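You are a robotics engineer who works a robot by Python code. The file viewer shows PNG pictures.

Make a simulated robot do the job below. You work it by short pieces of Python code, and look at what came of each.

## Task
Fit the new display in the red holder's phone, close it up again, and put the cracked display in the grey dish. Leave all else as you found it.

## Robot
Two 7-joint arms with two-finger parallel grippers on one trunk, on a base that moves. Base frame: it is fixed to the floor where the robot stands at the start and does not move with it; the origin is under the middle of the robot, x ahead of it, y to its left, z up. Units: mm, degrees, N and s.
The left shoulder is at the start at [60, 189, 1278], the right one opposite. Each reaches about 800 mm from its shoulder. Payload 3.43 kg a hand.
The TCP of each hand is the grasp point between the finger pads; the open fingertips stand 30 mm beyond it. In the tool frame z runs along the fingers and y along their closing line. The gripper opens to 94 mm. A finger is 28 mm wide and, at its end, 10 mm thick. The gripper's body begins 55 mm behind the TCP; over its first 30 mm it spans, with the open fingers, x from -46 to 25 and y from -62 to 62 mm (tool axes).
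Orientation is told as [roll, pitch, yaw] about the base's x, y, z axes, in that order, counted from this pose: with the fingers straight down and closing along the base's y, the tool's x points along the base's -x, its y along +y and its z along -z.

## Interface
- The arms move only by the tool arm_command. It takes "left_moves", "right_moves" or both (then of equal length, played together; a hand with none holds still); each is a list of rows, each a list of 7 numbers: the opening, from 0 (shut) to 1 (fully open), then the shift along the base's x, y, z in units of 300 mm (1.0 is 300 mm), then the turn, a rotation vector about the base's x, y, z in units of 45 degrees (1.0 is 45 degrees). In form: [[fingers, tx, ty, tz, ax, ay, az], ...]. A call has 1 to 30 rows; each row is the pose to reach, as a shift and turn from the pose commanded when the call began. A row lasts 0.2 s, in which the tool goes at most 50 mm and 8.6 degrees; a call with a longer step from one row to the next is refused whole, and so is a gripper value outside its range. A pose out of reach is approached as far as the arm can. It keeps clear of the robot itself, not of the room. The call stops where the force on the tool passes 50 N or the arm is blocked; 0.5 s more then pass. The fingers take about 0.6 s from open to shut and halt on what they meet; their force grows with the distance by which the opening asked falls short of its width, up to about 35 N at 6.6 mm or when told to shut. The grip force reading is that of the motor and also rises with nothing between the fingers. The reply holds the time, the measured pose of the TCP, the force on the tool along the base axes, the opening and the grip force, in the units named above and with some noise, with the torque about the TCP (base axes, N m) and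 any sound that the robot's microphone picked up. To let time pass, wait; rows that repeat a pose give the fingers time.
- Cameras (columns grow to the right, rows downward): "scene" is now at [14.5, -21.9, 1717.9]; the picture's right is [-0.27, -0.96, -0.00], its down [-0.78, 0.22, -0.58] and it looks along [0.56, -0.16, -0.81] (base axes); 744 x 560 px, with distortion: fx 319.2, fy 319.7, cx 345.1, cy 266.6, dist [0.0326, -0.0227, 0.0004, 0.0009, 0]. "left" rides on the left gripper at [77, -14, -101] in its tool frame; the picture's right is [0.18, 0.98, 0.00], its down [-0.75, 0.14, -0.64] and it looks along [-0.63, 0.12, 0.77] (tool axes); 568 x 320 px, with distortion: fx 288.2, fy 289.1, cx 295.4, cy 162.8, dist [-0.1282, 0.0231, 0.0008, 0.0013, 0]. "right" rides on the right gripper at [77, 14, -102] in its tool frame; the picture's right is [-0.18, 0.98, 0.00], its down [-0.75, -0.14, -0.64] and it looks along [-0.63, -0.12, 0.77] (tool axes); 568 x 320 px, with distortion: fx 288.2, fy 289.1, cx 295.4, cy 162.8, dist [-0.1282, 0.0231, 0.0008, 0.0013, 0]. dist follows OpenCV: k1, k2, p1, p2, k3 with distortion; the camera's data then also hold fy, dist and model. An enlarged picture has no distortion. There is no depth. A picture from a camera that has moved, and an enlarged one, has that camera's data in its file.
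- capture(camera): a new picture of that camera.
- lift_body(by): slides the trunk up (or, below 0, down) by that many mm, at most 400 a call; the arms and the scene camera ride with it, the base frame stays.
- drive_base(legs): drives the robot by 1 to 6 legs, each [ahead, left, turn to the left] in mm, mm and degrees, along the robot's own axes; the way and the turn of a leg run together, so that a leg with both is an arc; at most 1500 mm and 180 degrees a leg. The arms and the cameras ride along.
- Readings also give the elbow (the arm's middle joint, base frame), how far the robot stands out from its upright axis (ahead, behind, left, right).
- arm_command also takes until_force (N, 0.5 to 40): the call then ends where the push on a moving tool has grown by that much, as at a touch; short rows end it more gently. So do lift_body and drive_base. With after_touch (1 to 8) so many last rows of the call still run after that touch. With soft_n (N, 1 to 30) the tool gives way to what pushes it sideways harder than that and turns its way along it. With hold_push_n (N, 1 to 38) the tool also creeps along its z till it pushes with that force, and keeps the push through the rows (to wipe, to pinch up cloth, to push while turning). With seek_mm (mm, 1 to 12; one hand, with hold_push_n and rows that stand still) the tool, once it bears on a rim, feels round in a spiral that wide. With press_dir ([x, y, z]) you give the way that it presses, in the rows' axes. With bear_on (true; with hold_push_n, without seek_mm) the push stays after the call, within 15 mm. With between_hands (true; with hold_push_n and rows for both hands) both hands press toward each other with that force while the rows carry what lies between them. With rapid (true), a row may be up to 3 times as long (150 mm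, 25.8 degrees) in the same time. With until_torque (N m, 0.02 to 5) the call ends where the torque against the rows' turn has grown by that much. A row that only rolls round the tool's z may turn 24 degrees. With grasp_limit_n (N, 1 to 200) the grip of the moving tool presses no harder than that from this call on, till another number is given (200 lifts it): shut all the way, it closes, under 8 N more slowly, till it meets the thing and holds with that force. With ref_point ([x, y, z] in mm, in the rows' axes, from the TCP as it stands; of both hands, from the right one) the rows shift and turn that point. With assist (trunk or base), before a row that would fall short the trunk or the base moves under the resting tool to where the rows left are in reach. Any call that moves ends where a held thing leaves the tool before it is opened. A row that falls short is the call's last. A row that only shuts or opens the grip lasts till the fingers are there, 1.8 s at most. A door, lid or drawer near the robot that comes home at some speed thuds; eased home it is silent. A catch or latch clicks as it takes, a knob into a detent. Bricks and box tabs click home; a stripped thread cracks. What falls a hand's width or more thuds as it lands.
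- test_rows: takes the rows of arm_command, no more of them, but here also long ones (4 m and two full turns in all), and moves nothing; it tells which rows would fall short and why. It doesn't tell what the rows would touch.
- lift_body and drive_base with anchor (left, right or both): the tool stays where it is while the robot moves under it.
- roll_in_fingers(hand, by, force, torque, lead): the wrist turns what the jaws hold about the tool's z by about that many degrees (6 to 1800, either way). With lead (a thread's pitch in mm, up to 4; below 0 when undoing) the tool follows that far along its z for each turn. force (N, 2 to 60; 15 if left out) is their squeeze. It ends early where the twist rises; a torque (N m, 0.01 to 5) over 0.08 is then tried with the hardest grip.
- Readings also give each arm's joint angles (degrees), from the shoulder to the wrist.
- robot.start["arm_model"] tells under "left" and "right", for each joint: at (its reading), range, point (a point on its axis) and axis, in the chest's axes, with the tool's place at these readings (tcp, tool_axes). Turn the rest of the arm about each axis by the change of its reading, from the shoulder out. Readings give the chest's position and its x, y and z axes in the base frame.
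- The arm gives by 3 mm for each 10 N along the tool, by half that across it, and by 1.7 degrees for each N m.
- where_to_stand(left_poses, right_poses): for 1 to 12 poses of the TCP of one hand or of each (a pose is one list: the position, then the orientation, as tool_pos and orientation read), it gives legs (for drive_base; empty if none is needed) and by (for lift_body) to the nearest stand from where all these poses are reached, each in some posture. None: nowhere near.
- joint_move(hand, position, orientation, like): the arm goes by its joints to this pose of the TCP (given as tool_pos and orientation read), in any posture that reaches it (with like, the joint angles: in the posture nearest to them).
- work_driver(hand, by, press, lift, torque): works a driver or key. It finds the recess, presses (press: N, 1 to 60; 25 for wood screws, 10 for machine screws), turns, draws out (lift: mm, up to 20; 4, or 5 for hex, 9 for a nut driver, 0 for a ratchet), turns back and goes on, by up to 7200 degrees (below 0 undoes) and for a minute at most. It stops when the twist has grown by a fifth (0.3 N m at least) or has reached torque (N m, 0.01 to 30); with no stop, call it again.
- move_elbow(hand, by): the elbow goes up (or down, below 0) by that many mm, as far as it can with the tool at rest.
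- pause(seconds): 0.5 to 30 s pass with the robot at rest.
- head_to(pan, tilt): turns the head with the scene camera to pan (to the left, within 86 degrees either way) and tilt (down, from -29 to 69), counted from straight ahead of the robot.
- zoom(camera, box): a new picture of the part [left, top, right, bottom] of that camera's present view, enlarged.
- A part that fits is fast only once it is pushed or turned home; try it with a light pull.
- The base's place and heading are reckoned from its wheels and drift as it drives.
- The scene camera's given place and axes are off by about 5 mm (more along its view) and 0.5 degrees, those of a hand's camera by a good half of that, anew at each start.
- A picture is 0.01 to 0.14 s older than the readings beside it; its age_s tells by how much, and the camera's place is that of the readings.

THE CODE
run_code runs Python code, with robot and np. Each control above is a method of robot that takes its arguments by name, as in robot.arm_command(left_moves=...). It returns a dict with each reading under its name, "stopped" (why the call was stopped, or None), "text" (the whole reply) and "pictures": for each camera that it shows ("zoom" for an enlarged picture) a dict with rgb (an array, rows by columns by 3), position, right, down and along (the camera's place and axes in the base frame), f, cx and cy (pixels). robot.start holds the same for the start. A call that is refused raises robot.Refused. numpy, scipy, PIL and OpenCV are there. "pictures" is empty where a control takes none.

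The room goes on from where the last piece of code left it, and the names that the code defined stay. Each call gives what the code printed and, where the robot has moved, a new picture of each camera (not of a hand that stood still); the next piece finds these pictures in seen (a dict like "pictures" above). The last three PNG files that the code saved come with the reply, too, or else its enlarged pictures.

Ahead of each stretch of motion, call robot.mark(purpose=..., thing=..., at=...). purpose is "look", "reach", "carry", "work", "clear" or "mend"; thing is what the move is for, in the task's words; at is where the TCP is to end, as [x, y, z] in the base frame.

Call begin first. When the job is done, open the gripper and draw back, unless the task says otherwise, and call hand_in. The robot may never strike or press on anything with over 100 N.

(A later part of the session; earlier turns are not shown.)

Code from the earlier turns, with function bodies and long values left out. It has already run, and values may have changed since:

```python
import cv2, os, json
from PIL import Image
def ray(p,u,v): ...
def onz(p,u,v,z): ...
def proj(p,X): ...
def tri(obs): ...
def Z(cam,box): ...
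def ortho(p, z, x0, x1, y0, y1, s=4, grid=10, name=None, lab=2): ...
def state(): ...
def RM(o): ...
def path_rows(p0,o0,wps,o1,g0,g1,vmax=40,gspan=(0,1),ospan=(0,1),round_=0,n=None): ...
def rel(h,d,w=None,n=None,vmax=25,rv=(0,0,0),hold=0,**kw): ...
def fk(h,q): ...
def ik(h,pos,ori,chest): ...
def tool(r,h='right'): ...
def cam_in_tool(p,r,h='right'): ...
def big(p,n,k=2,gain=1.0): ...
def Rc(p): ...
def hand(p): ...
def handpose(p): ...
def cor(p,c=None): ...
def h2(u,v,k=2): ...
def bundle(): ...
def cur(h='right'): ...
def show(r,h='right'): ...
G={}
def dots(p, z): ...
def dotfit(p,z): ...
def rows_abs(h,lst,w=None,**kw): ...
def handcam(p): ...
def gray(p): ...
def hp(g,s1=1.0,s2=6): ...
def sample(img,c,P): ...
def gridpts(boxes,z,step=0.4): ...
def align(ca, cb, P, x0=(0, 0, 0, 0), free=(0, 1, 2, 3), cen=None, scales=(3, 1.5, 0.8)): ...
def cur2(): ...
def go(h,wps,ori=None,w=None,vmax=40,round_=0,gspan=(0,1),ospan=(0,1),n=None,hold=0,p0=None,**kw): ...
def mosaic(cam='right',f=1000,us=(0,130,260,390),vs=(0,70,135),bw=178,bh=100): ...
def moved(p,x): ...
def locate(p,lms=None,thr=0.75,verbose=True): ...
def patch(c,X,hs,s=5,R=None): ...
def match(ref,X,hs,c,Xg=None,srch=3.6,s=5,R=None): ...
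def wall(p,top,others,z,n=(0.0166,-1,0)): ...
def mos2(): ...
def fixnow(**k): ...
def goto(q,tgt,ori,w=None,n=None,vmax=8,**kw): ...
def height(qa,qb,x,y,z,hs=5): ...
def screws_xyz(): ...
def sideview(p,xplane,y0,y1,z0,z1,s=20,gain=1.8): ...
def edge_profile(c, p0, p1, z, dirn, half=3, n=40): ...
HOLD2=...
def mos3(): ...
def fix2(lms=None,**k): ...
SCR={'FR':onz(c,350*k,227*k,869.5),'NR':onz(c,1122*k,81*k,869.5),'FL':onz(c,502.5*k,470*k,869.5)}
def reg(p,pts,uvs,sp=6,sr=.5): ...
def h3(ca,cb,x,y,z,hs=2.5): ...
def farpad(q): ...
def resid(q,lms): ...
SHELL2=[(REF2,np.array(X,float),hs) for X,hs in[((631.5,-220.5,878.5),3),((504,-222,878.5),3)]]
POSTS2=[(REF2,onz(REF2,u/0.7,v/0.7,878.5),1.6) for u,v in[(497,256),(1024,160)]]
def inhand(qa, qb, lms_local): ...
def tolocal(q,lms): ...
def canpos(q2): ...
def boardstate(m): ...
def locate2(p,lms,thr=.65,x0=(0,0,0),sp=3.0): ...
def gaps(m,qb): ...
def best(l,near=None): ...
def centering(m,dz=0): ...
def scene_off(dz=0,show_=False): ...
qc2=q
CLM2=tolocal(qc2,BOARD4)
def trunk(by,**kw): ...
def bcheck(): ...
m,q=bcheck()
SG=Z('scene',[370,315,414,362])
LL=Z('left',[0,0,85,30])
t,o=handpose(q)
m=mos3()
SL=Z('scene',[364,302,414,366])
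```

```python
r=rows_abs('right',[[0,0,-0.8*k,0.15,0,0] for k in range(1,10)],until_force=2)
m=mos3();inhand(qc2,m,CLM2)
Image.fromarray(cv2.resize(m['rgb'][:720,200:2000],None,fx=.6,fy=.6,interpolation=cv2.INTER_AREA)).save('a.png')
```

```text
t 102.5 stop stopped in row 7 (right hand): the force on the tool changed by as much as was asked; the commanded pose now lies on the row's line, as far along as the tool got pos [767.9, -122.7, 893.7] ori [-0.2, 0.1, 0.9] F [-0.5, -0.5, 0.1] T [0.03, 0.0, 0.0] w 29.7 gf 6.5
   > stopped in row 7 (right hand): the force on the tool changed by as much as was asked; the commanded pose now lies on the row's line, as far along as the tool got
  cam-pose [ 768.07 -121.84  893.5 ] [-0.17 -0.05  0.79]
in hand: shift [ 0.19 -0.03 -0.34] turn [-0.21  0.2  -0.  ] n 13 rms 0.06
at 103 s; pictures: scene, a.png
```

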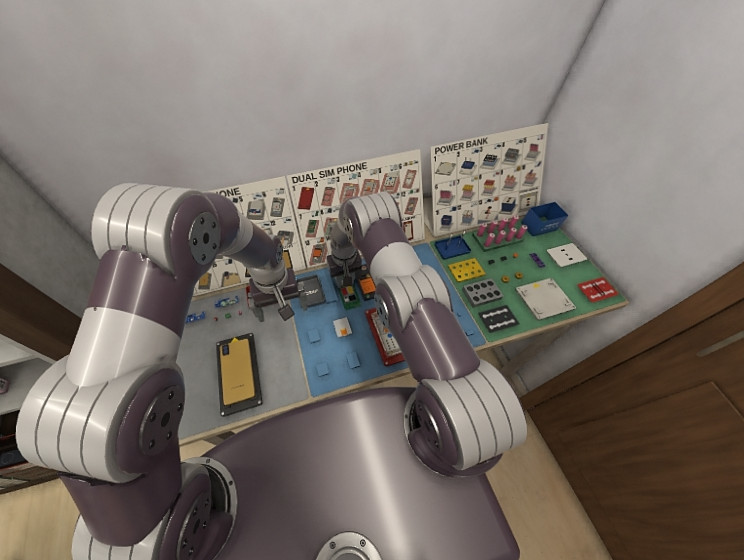

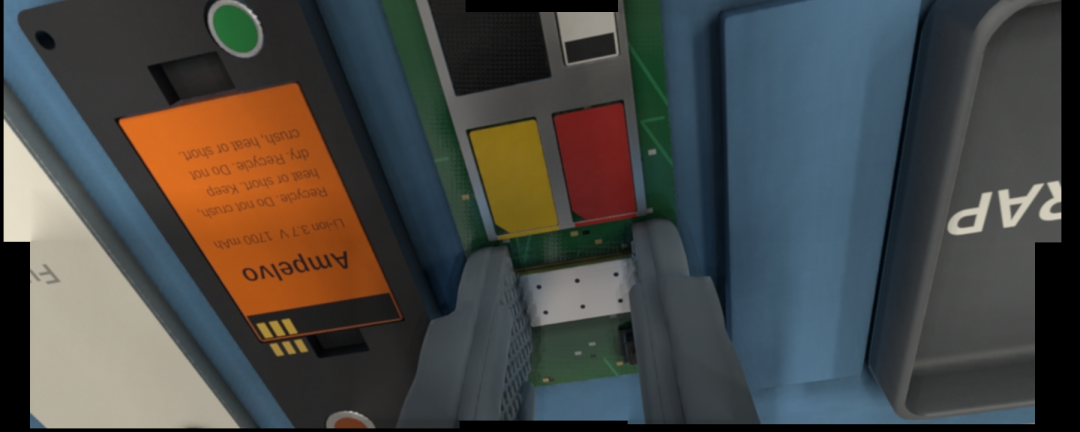

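```python
G['board_down']=cur2()
robot.mark(purpose='clear',thing="phone's circuit board",at=[768,-122,920])
r=rows_abs('right',[[0,0,0],[0,0,0]],w=36)
Eb_open=mos3()
robot.mark(purpose='reach',thing="cracked display",at=[594,-194,918])
p,_=cur2()
r=go('right',[[p[0],p[1],935],[594,-194,940],[594,-194,922]],ori=[0,0,91.05],w=66,gspan=(.15,.7),ospan=(.08,.95),round_=[22,16],vmax=30,n=22)
DM=mosaic();qd=locate(DM,HOLD2+SHELL2)
Image.fromarray(cv2.resize(DM['rgb'][:760,300:2100],None,fx=.85,fy=.85,interpolation=cv2.INTER_AREA)).save('a.png')
ortho(cor(qd),873.5,545,640,-228,-160,s=12,grid=5,lab=1,name='b.png');
```

```text
t 103.3 stop None pos [768.0, -122.8, 893.7] ori [-0.1, 0.1, 0.9] F [-0.4, 0.2, 0.3] T [0.04, -0.02, -0.03] w 35.6 gf 0.1
  cam-pose [ 768.17 -121.97  893.52] [-0.14  0.01  0.8 ]
t 108.2 stop None pos [593.4, -195.1, 922.7] ori [0.1, -0.1, 90.9] F [0.1, 0.7, -0.2] T [-0.01, -0.04, 0.05] w 65.4 gf 0.1
  cam-pose [ 593.63 -193.39  922.04] [ 0.11 -0.12 90.87]
fix [ 594.43 -195.11  920.48] [ 0.03 -0.08 90.82] corr [ 0.8  -1.73 -1.55 -0.03 -0.09 -0.05] marks [0, 3, 4, 5, 6, 7, 8, 9, 10, 11, 12] rms mm 0.24
at 108 s; pictures: scene, right, a.png, b.png
```

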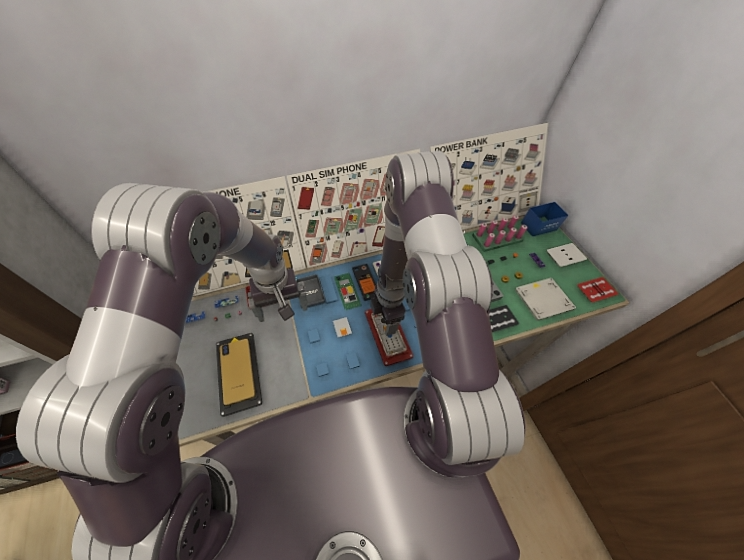

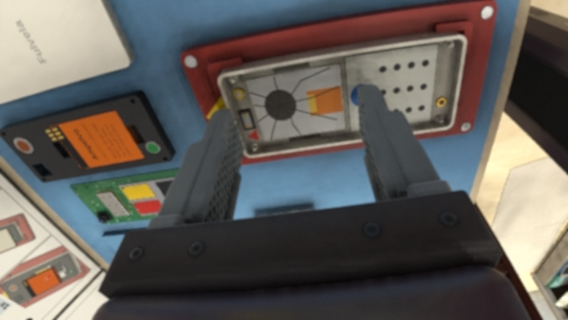

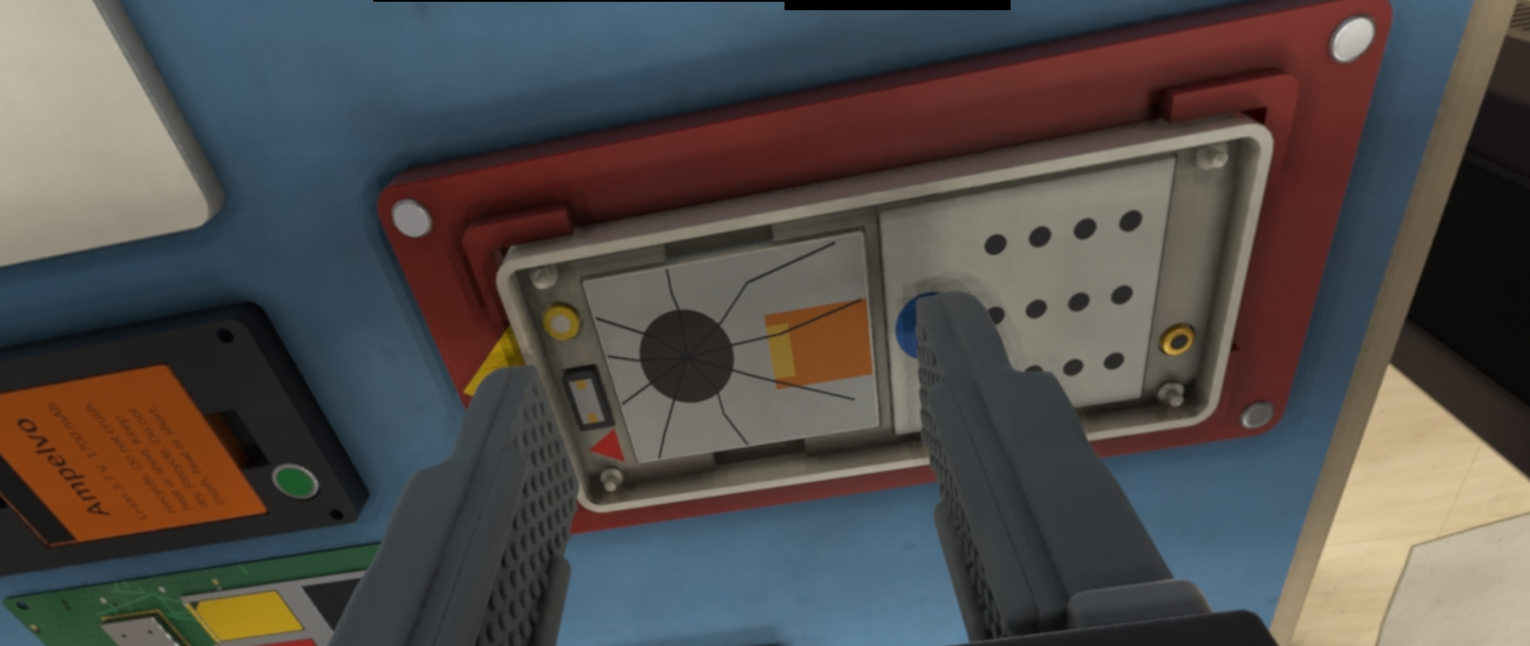

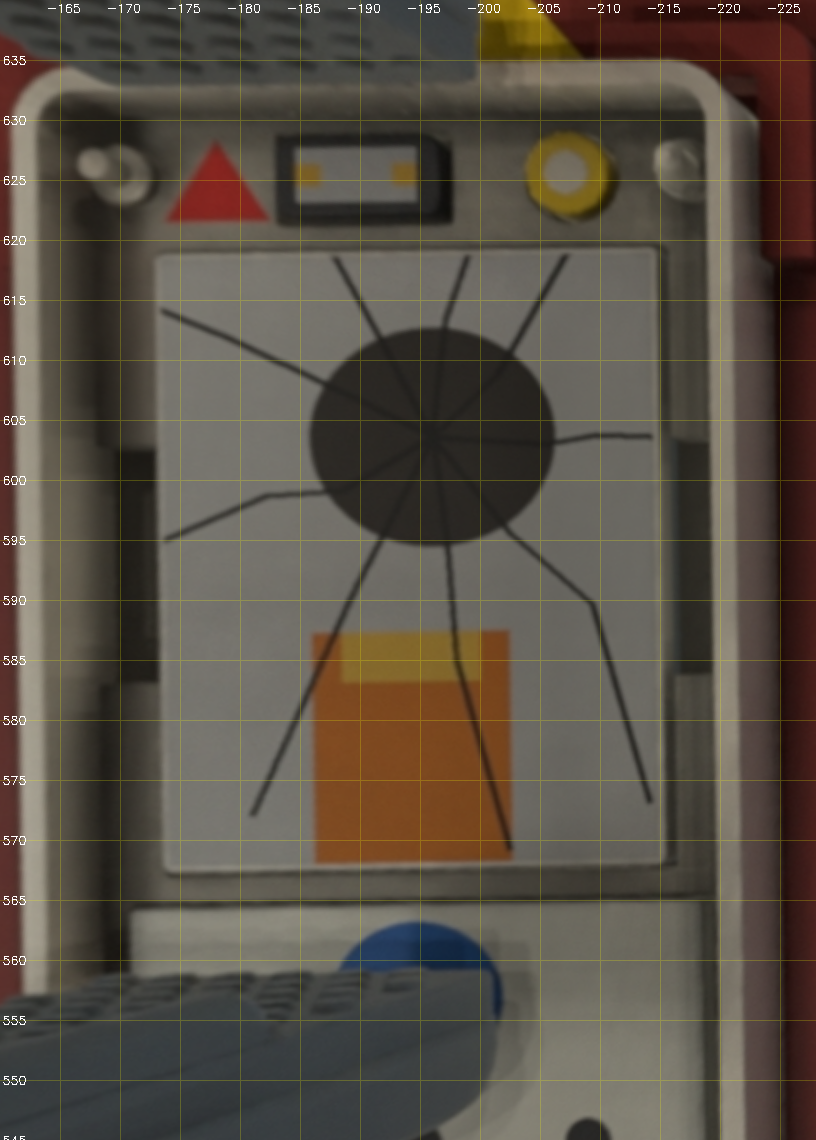

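```python
T1=Z('right',[218,72,300,118]);big(T1,'a.png',gain=1.6)
T2=Z('right',[290,55,372,101]);big(T2,'b.png',gain=1.6)
T3=Z('right',[230,112,312,160]);big(T3,'c.png',gain=1.6)
```

```text
at 108 s; pictures: a.png, b.png, c.png
```

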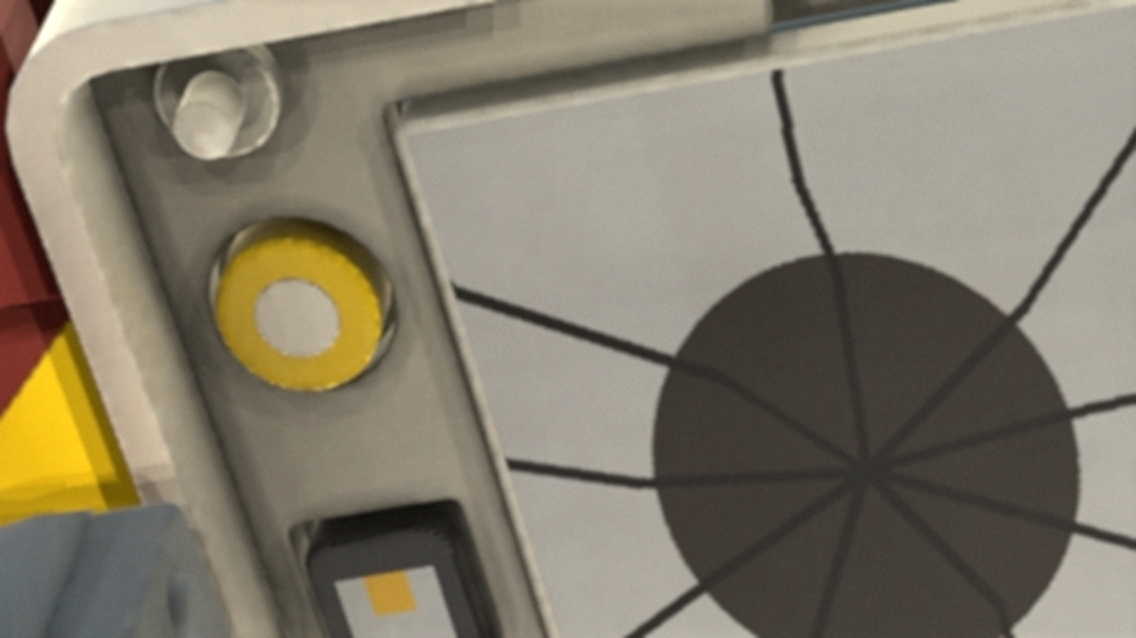

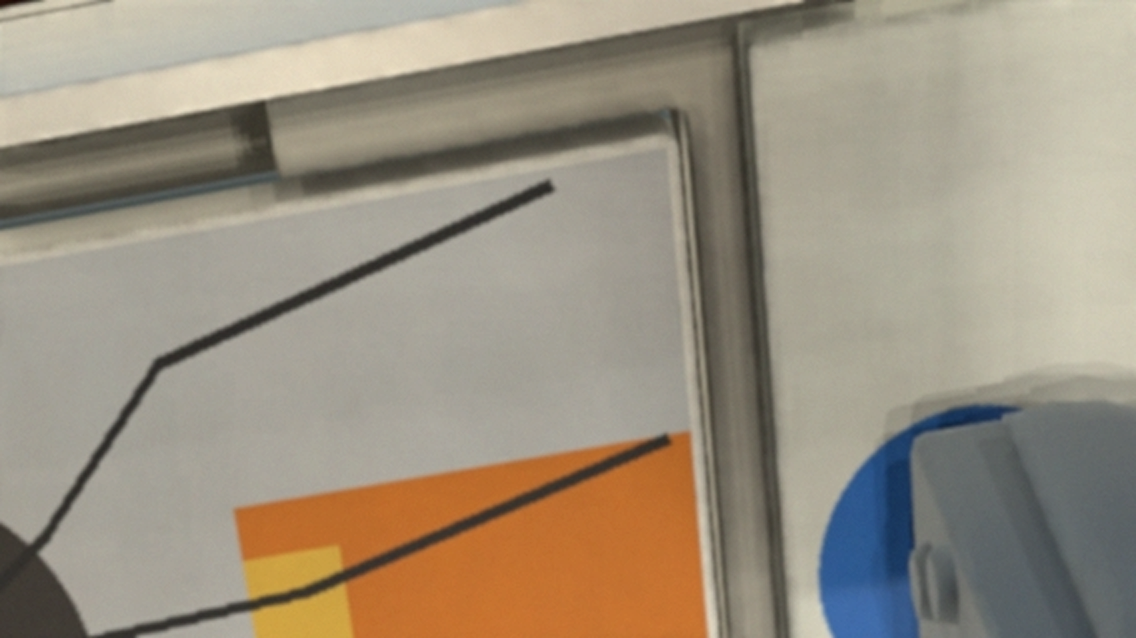

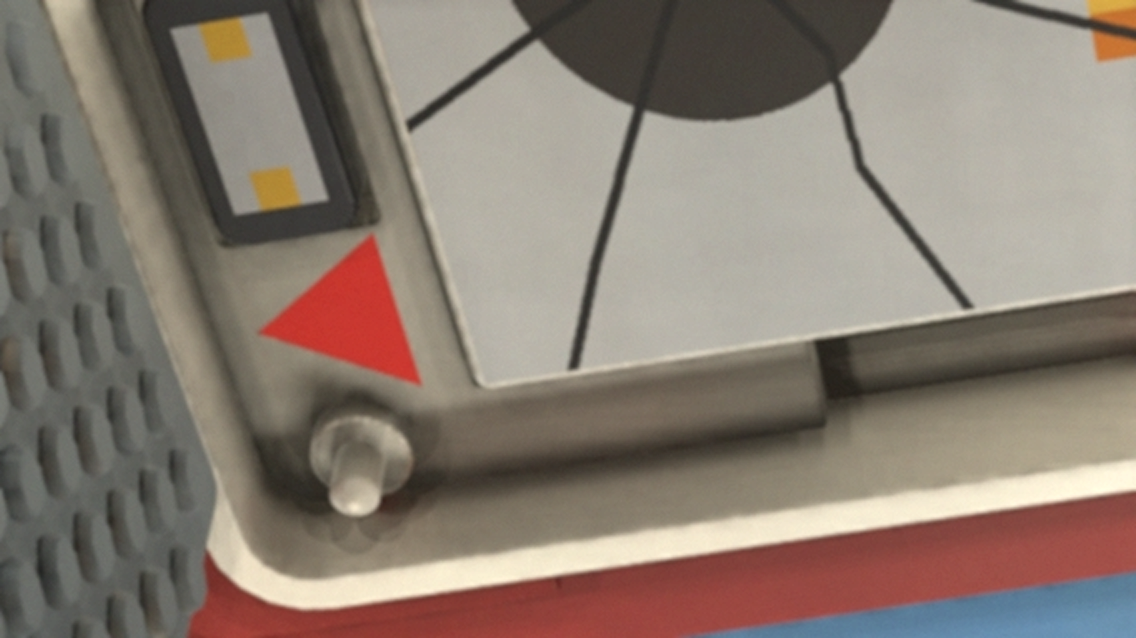

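```python
SM=Z('scene',[364,302,414,366]);big(SM,'a.png',gain=1.4)
LL=Z('left',[15,0,75,22]);big(LL,'b.png',gain=1.6)
LN=Z('left',[110,0,190,40]);big(LN,'c.png',gain=1.2)
```

```text
at 108 s; pictures: a.png, b.png, c.png
```

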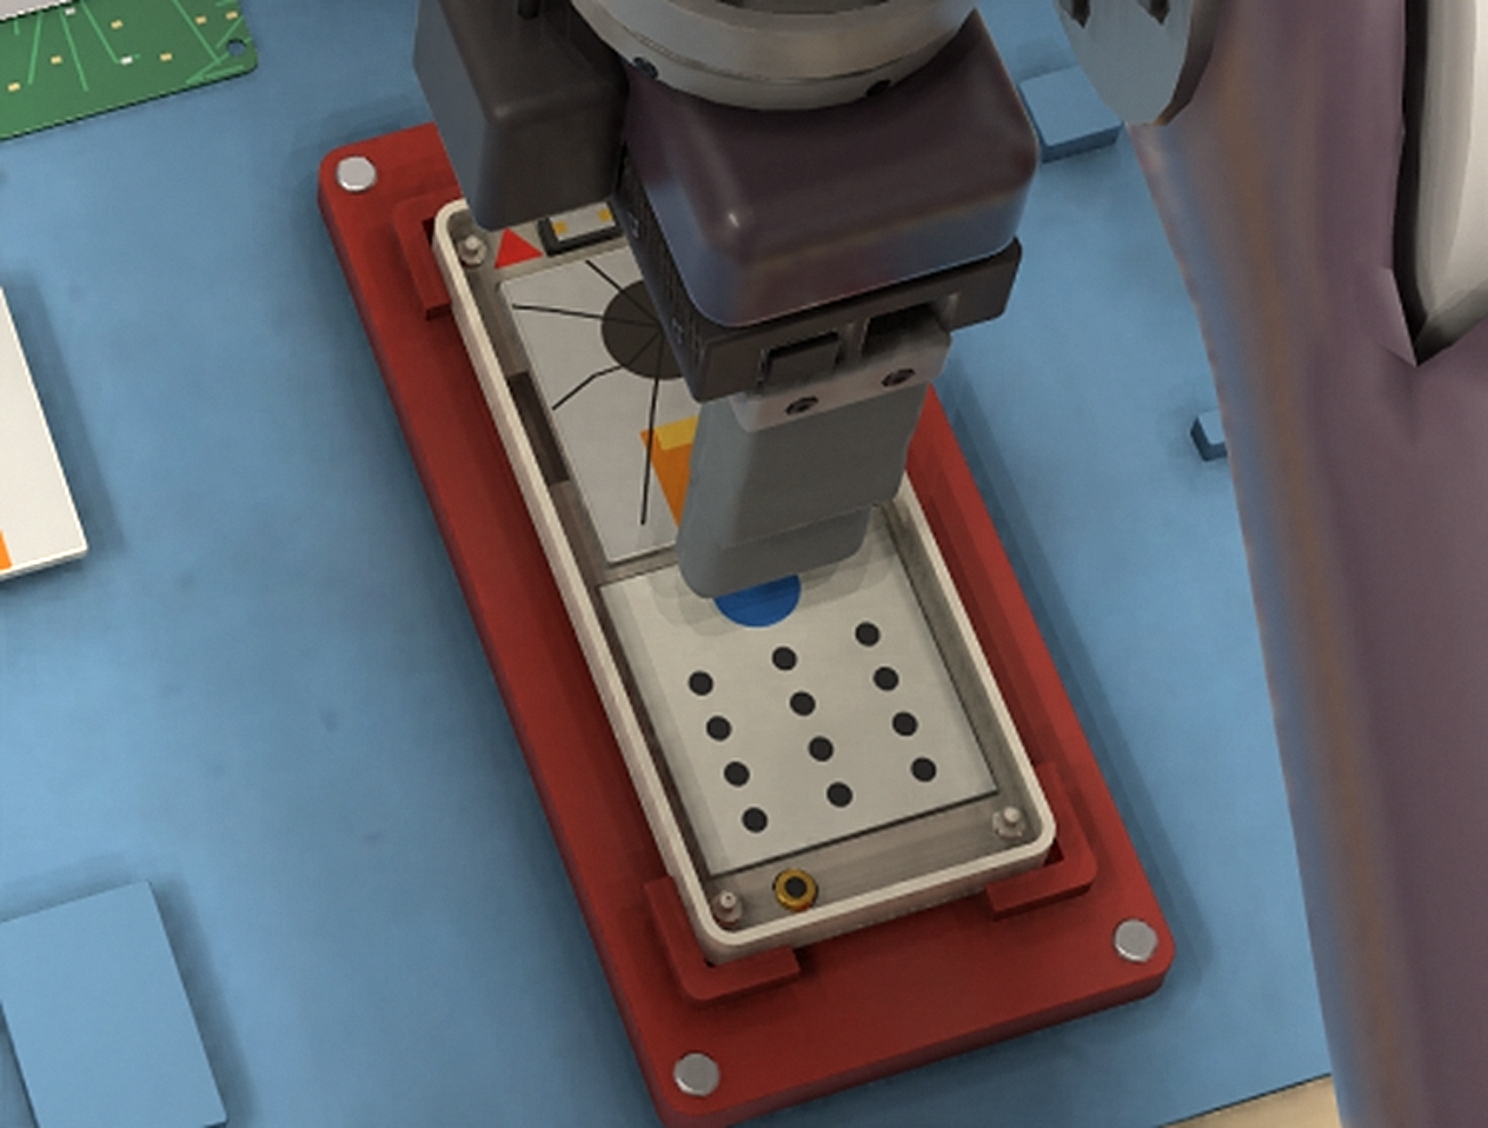

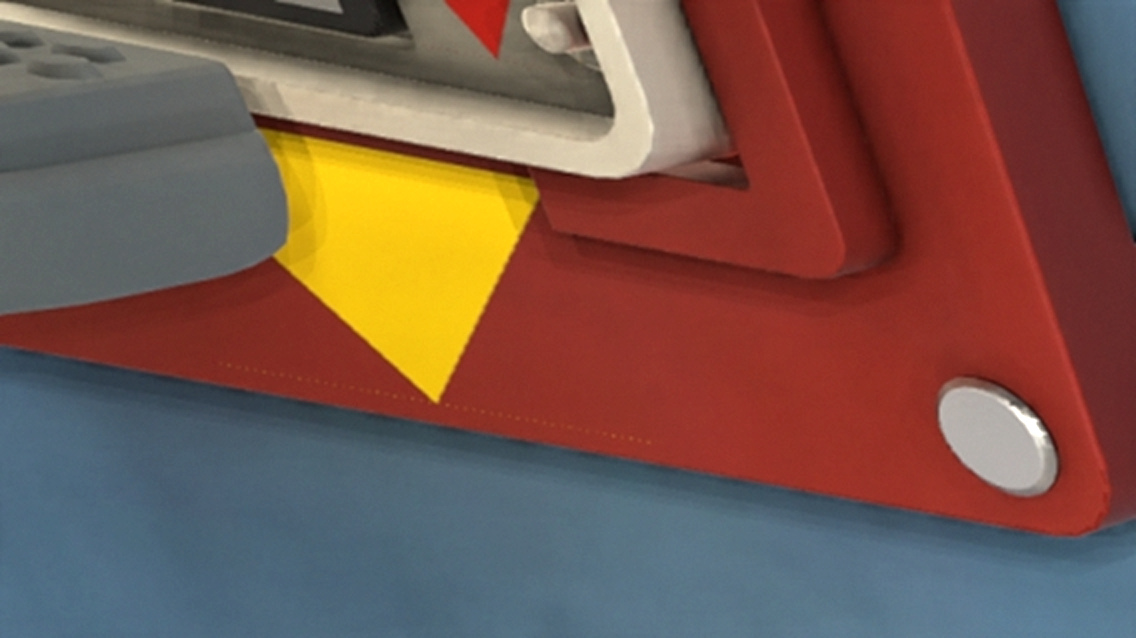

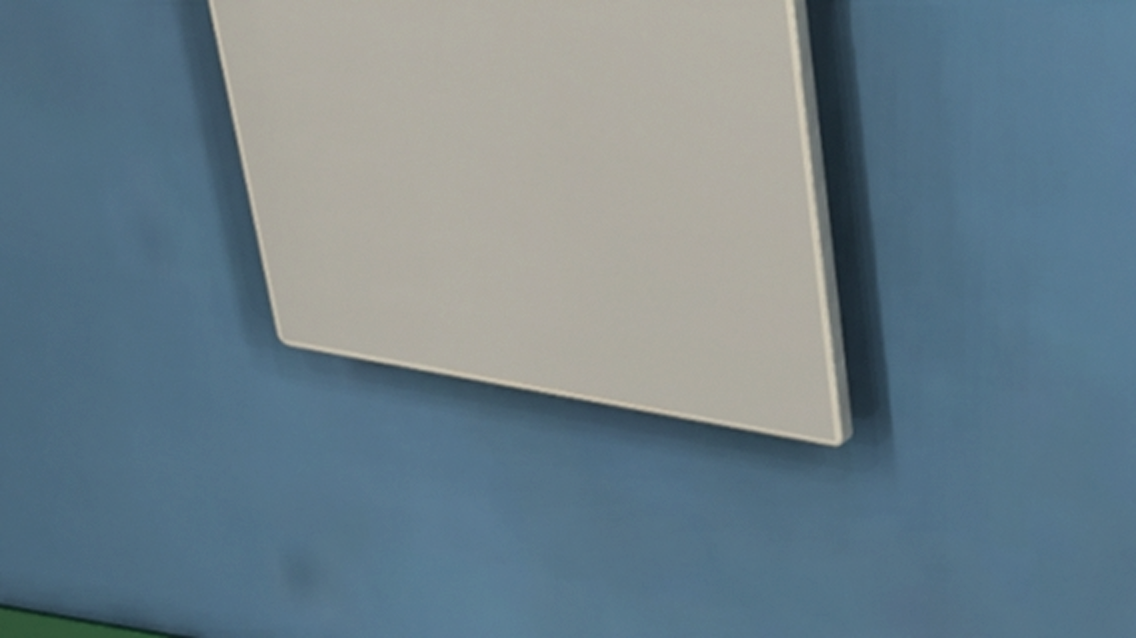

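```python
qd=locate(DM,HOLD2[:7]+SHELL2+POSTS2,thr=.65)
c=cor(qd)
def fromimg(u,v): return (u/0.85+300,v/0.85)
for nm,uv in(('FR',(411,218)),('NR',(1352,39)),('NL',(1257,415))): print(nm,onz(c,*fromimg(*uv),869.5),SCR[nm])
SMr=reg(SM,np.array([SCR[k] for k in('FL','NL','NR')]+[(631.5,-220.5,878.5)][:0]),np.array([h2(356,174),h2(696,1074),h2(1135,941)]),sp=10)
for nm,xyz,hs in [('disp',(598.5,-183,873.5),3),('disp',(586,-187,873.5),3),('disp',(607,-187,873.5),3),('disp',(614,-176,873.5),2),('disp',(573,-182,873.5),2),('tri',(624,-178,873),4),('ear',(625.5,-186,874.5),2.2),('key',(546,-209,873),3),('key',(537,-209,873),3),('key',(528,-209,873),3),('key',(519,-209,873),3),('key',(528,-195,873),3),('key',(519,-181,873),3),('mic',(509.5,-182,874),4),('notch',(583,-171,872.5),2),('rim',(504,-222,878.5),3),('rim',(631.5,-167,878.5),2.5)]:
    print(nm,h3(c,SMr,*xyz,hs=hs))
```

```text
fix [ 594.21 -195.19  920.62] [-0.06 -0.11 90.82] corr [ 0.58 -1.8  -1.42 -0.01 -0.17 -0.05] marks [0, 2, 3, 4, 5, 6, 7, 8, 9, 10] rms mm 0.25
FR [ 646.93 -229.57  869.5 ] [ 646.94 -229.41  869.5 ]
NR [ 489.08 -231.75  869.5 ] [ 488.88 -231.93  869.5 ]
NL [ 487.38 -160.04  869.5 ] [ 488.52 -160.27  869.5 ]
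reg [19.21 -8.81 -7.74  1.    0.62 -0.33] [-0.18  0.1   0.03 -0.49  0.14  0.4 ]
disp (array([ 598.67, -183.46,  874.46]), [0.29, 0.29], 0.97)
disp (array([ 586.27, -187.42,  874.49]), [0.33, 0.33], 0.96)
disp (array([ 607.17, -187.32,  874.28]), [0.31, 0.31], 0.97)
disp (array([ 614.03, -176.58,  874.51]), [0.25, 0.25], 0.98)
disp (array([ 573.31, -182.47,  874.49]), [0.28, 0.28], 0.99)
tri (array([ 624.19, -178.06,  873.24]), [0.26, 0.26], 0.93)
ear (array([ 625.85, -185.82,  874.41]), [0.31, 0.31], 0.93)
key (array([ 546.51, -209.45,  874.35]), [0.24, 0.24], 0.98)
key (array([ 537.58, -209.47,  874.37]), [0.22, 0.22], 0.97)
key (array([ 528.63, -209.46,  874.33]), [0.2, 0.2], 0.97)
key (array([ 519.68, -209.48,  874.33]), [0.17, 0.17], 0.97)
key (array([ 528.7 , -195.6 ,  874.41]), [0.25, 0.25], 0.99)
key (array([ 519.84, -181.78,  874.51]), [0.27, 0.27], 0.98)
mic (array([ 509.91, -182.16,  874.51]), [0.23, 0.23], 0.53)
notch (array([ 583.17, -171.85,  873.85]), [0.19, 0.19], 0.81)
rim (array([ 504.25, -221.99,  878.78]), [0.15, 0.15], 0.76)
rim (array([ 631.63, -167.38,  879.18]), [0.35, 0.35], 0.87)
at 108 s; pictures: none, as the robot has not moved
```

```python
N1=Z('right',[268,66,316,88]);big(N1,'a.png',gain=1.8)
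N2=Z('right',[272,138,322,160]);big(N2,'b.png',gain=1.8)
def withfix(p,q):
    p=dict(p)
    for k in('position','right','down','along'): p[k]=q[k]
    return p
c=cor(withfix(N1,qd))
for x in(588,593,598):
    print(x,edge_profile(c,(x-2,-217),(x+2,-217),874.2,(0,1),3.2))
print(c['position'])
x=610;print(x,edge_profile(c,(x-2,-217),(x+2,-217),874.2,(0,1),3.2))
B5=Z('scene',[322,180,360,205]);big(B5,'c.png',k=1.6,gain=1.2)
```

```text
588 [(-219.2, 10.0), (-217.1, 6.2), (-216.35, 13.6), (-215.3, 3.7), (-214.9, 3.9)]
593 [(-219.9, 15.0), (-219.55, 14.9), (-218.9, 5.2), (-217.05, 6.0), (-216.3, 12.6)]
598 [(-219.55, 22.4), (-216.95, 5.9), (-216.2, 12.3)]
[ 582.54 -276.51 1021.04]
610 []
at 108 s; pictures: a.png, b.png, c.png
```

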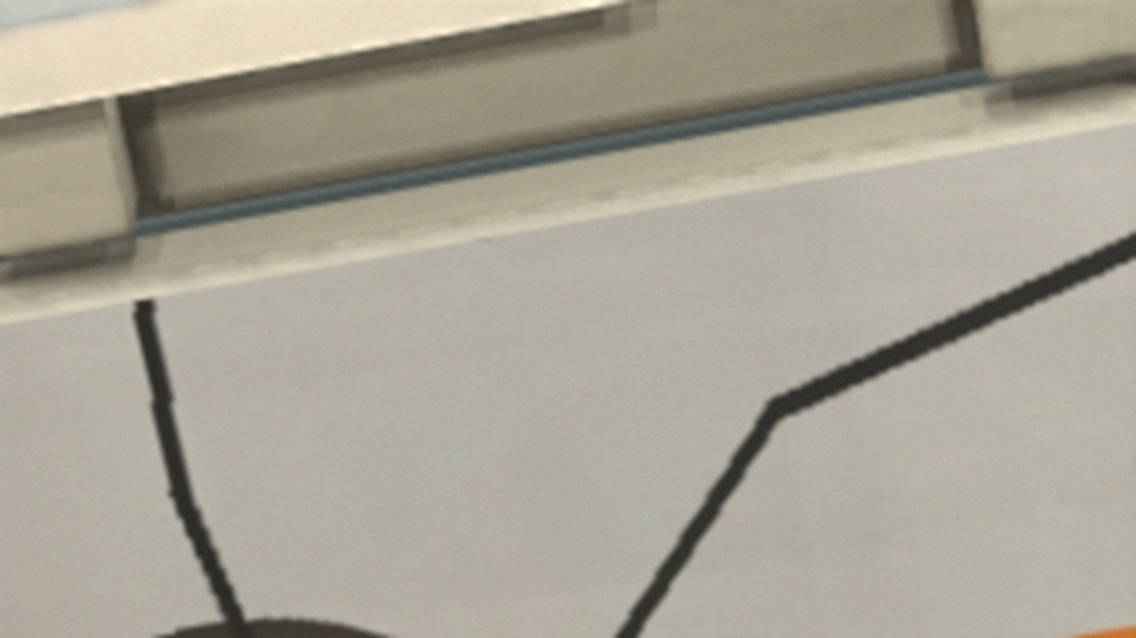

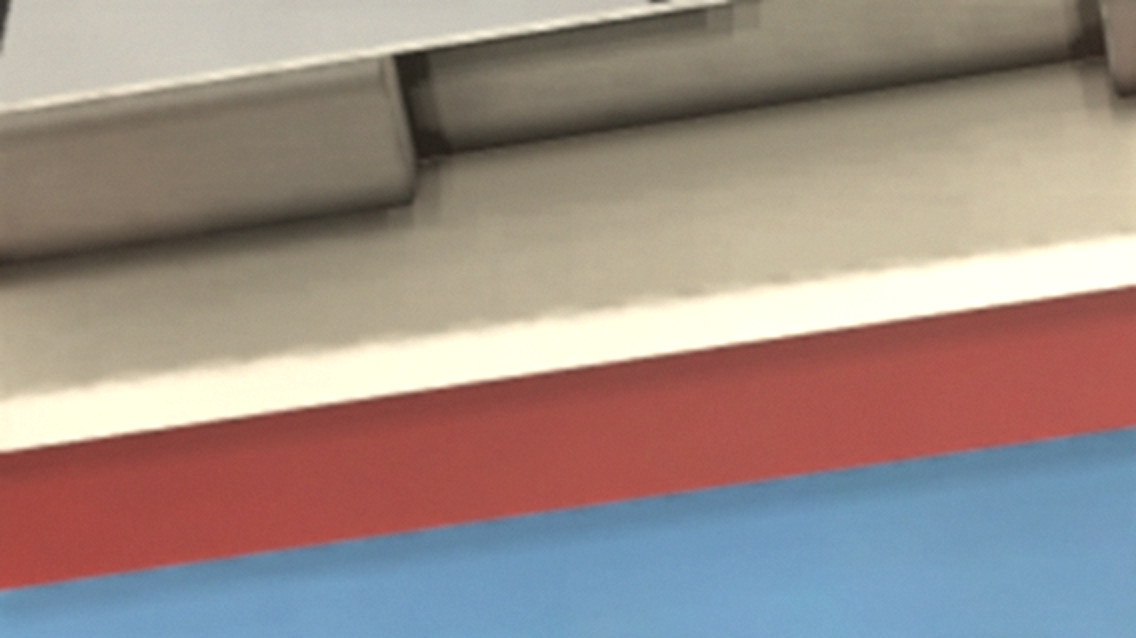

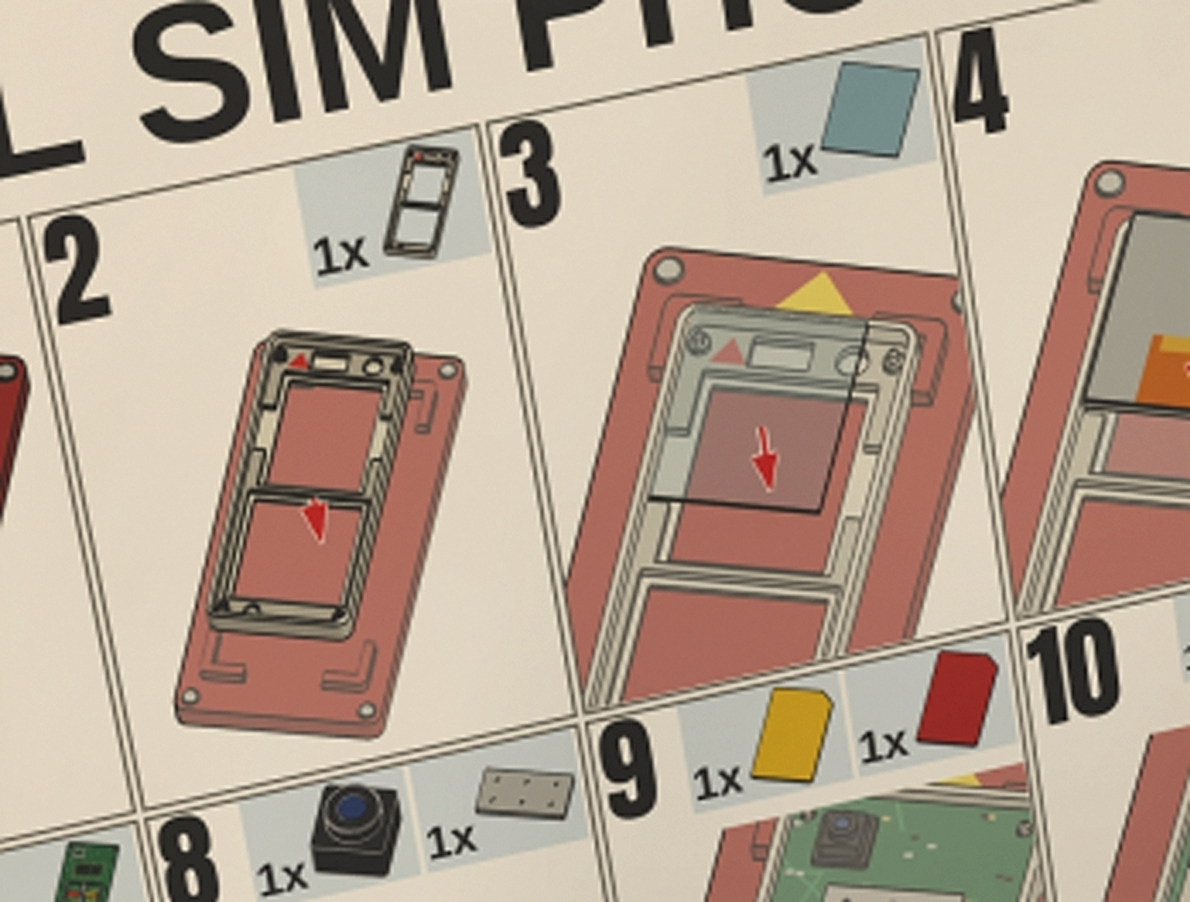

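```python
import inspect
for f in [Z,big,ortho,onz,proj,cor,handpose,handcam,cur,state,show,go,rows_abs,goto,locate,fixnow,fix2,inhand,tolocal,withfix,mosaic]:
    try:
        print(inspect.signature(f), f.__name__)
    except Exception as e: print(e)
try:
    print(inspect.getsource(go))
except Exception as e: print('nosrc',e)
ps=robot.capture(camera='scene')['pictures']['scene']
pr=robot.capture(camera='right')['pictures']['right']
from PIL import Image
Image.fromarray(ps['rgb']).resize((1488,1120),Image.LANCZOS).save('a.png')
Image.fromarray(pr['rgb']).resize((1704,960),Image.LANCZOS).save('b.png')
print(state())
```

```text
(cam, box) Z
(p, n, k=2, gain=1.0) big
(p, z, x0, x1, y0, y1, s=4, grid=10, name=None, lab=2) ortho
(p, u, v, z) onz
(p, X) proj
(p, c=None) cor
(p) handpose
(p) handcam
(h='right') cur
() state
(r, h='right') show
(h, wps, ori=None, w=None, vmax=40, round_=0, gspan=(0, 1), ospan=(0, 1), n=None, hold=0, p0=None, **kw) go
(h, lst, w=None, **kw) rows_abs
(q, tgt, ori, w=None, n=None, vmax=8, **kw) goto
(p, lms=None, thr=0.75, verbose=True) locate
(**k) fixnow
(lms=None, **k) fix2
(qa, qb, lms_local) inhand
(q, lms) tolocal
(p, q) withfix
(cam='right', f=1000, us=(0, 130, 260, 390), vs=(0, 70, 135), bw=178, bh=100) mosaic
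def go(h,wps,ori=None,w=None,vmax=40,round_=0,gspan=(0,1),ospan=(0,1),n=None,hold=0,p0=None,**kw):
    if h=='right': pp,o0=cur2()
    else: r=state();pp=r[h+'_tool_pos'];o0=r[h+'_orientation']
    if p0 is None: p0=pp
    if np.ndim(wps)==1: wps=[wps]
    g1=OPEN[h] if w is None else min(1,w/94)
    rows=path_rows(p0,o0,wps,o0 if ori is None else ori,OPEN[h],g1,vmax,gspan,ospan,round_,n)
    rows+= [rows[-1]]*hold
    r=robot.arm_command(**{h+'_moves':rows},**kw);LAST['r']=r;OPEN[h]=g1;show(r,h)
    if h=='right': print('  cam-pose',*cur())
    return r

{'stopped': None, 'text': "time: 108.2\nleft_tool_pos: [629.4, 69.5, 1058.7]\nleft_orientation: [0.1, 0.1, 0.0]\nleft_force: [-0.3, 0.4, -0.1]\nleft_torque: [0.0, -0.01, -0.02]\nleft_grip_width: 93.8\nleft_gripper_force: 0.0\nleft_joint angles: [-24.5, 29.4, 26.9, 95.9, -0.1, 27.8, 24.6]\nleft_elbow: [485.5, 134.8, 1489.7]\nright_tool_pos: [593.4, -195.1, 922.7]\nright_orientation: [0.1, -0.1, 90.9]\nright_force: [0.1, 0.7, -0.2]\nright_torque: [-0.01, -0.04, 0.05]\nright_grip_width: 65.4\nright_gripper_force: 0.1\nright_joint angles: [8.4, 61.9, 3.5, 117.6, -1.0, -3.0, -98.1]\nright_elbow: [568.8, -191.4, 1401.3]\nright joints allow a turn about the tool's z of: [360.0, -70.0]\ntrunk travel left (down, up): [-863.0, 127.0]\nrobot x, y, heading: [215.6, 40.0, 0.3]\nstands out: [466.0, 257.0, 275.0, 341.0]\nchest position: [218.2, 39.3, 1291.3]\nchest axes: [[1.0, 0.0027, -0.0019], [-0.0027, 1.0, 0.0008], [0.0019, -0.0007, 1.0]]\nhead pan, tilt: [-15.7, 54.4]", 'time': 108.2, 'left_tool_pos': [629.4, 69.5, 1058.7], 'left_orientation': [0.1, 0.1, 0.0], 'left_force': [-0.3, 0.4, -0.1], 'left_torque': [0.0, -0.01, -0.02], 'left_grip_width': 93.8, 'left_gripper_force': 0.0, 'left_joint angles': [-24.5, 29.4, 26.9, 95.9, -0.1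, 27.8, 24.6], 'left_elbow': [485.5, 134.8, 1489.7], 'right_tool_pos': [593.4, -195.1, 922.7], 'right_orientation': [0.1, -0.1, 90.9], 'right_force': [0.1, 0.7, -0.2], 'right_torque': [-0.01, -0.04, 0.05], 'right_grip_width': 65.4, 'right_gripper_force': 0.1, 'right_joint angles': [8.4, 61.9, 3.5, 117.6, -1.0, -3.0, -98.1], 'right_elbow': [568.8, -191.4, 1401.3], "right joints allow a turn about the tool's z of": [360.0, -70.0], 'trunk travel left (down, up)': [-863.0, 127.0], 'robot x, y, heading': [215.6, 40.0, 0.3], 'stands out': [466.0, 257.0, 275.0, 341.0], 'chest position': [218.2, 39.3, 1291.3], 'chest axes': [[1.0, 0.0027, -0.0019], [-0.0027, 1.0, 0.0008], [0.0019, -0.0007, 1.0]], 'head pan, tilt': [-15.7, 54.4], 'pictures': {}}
at 108 s; pictures: a.png, b.png
```

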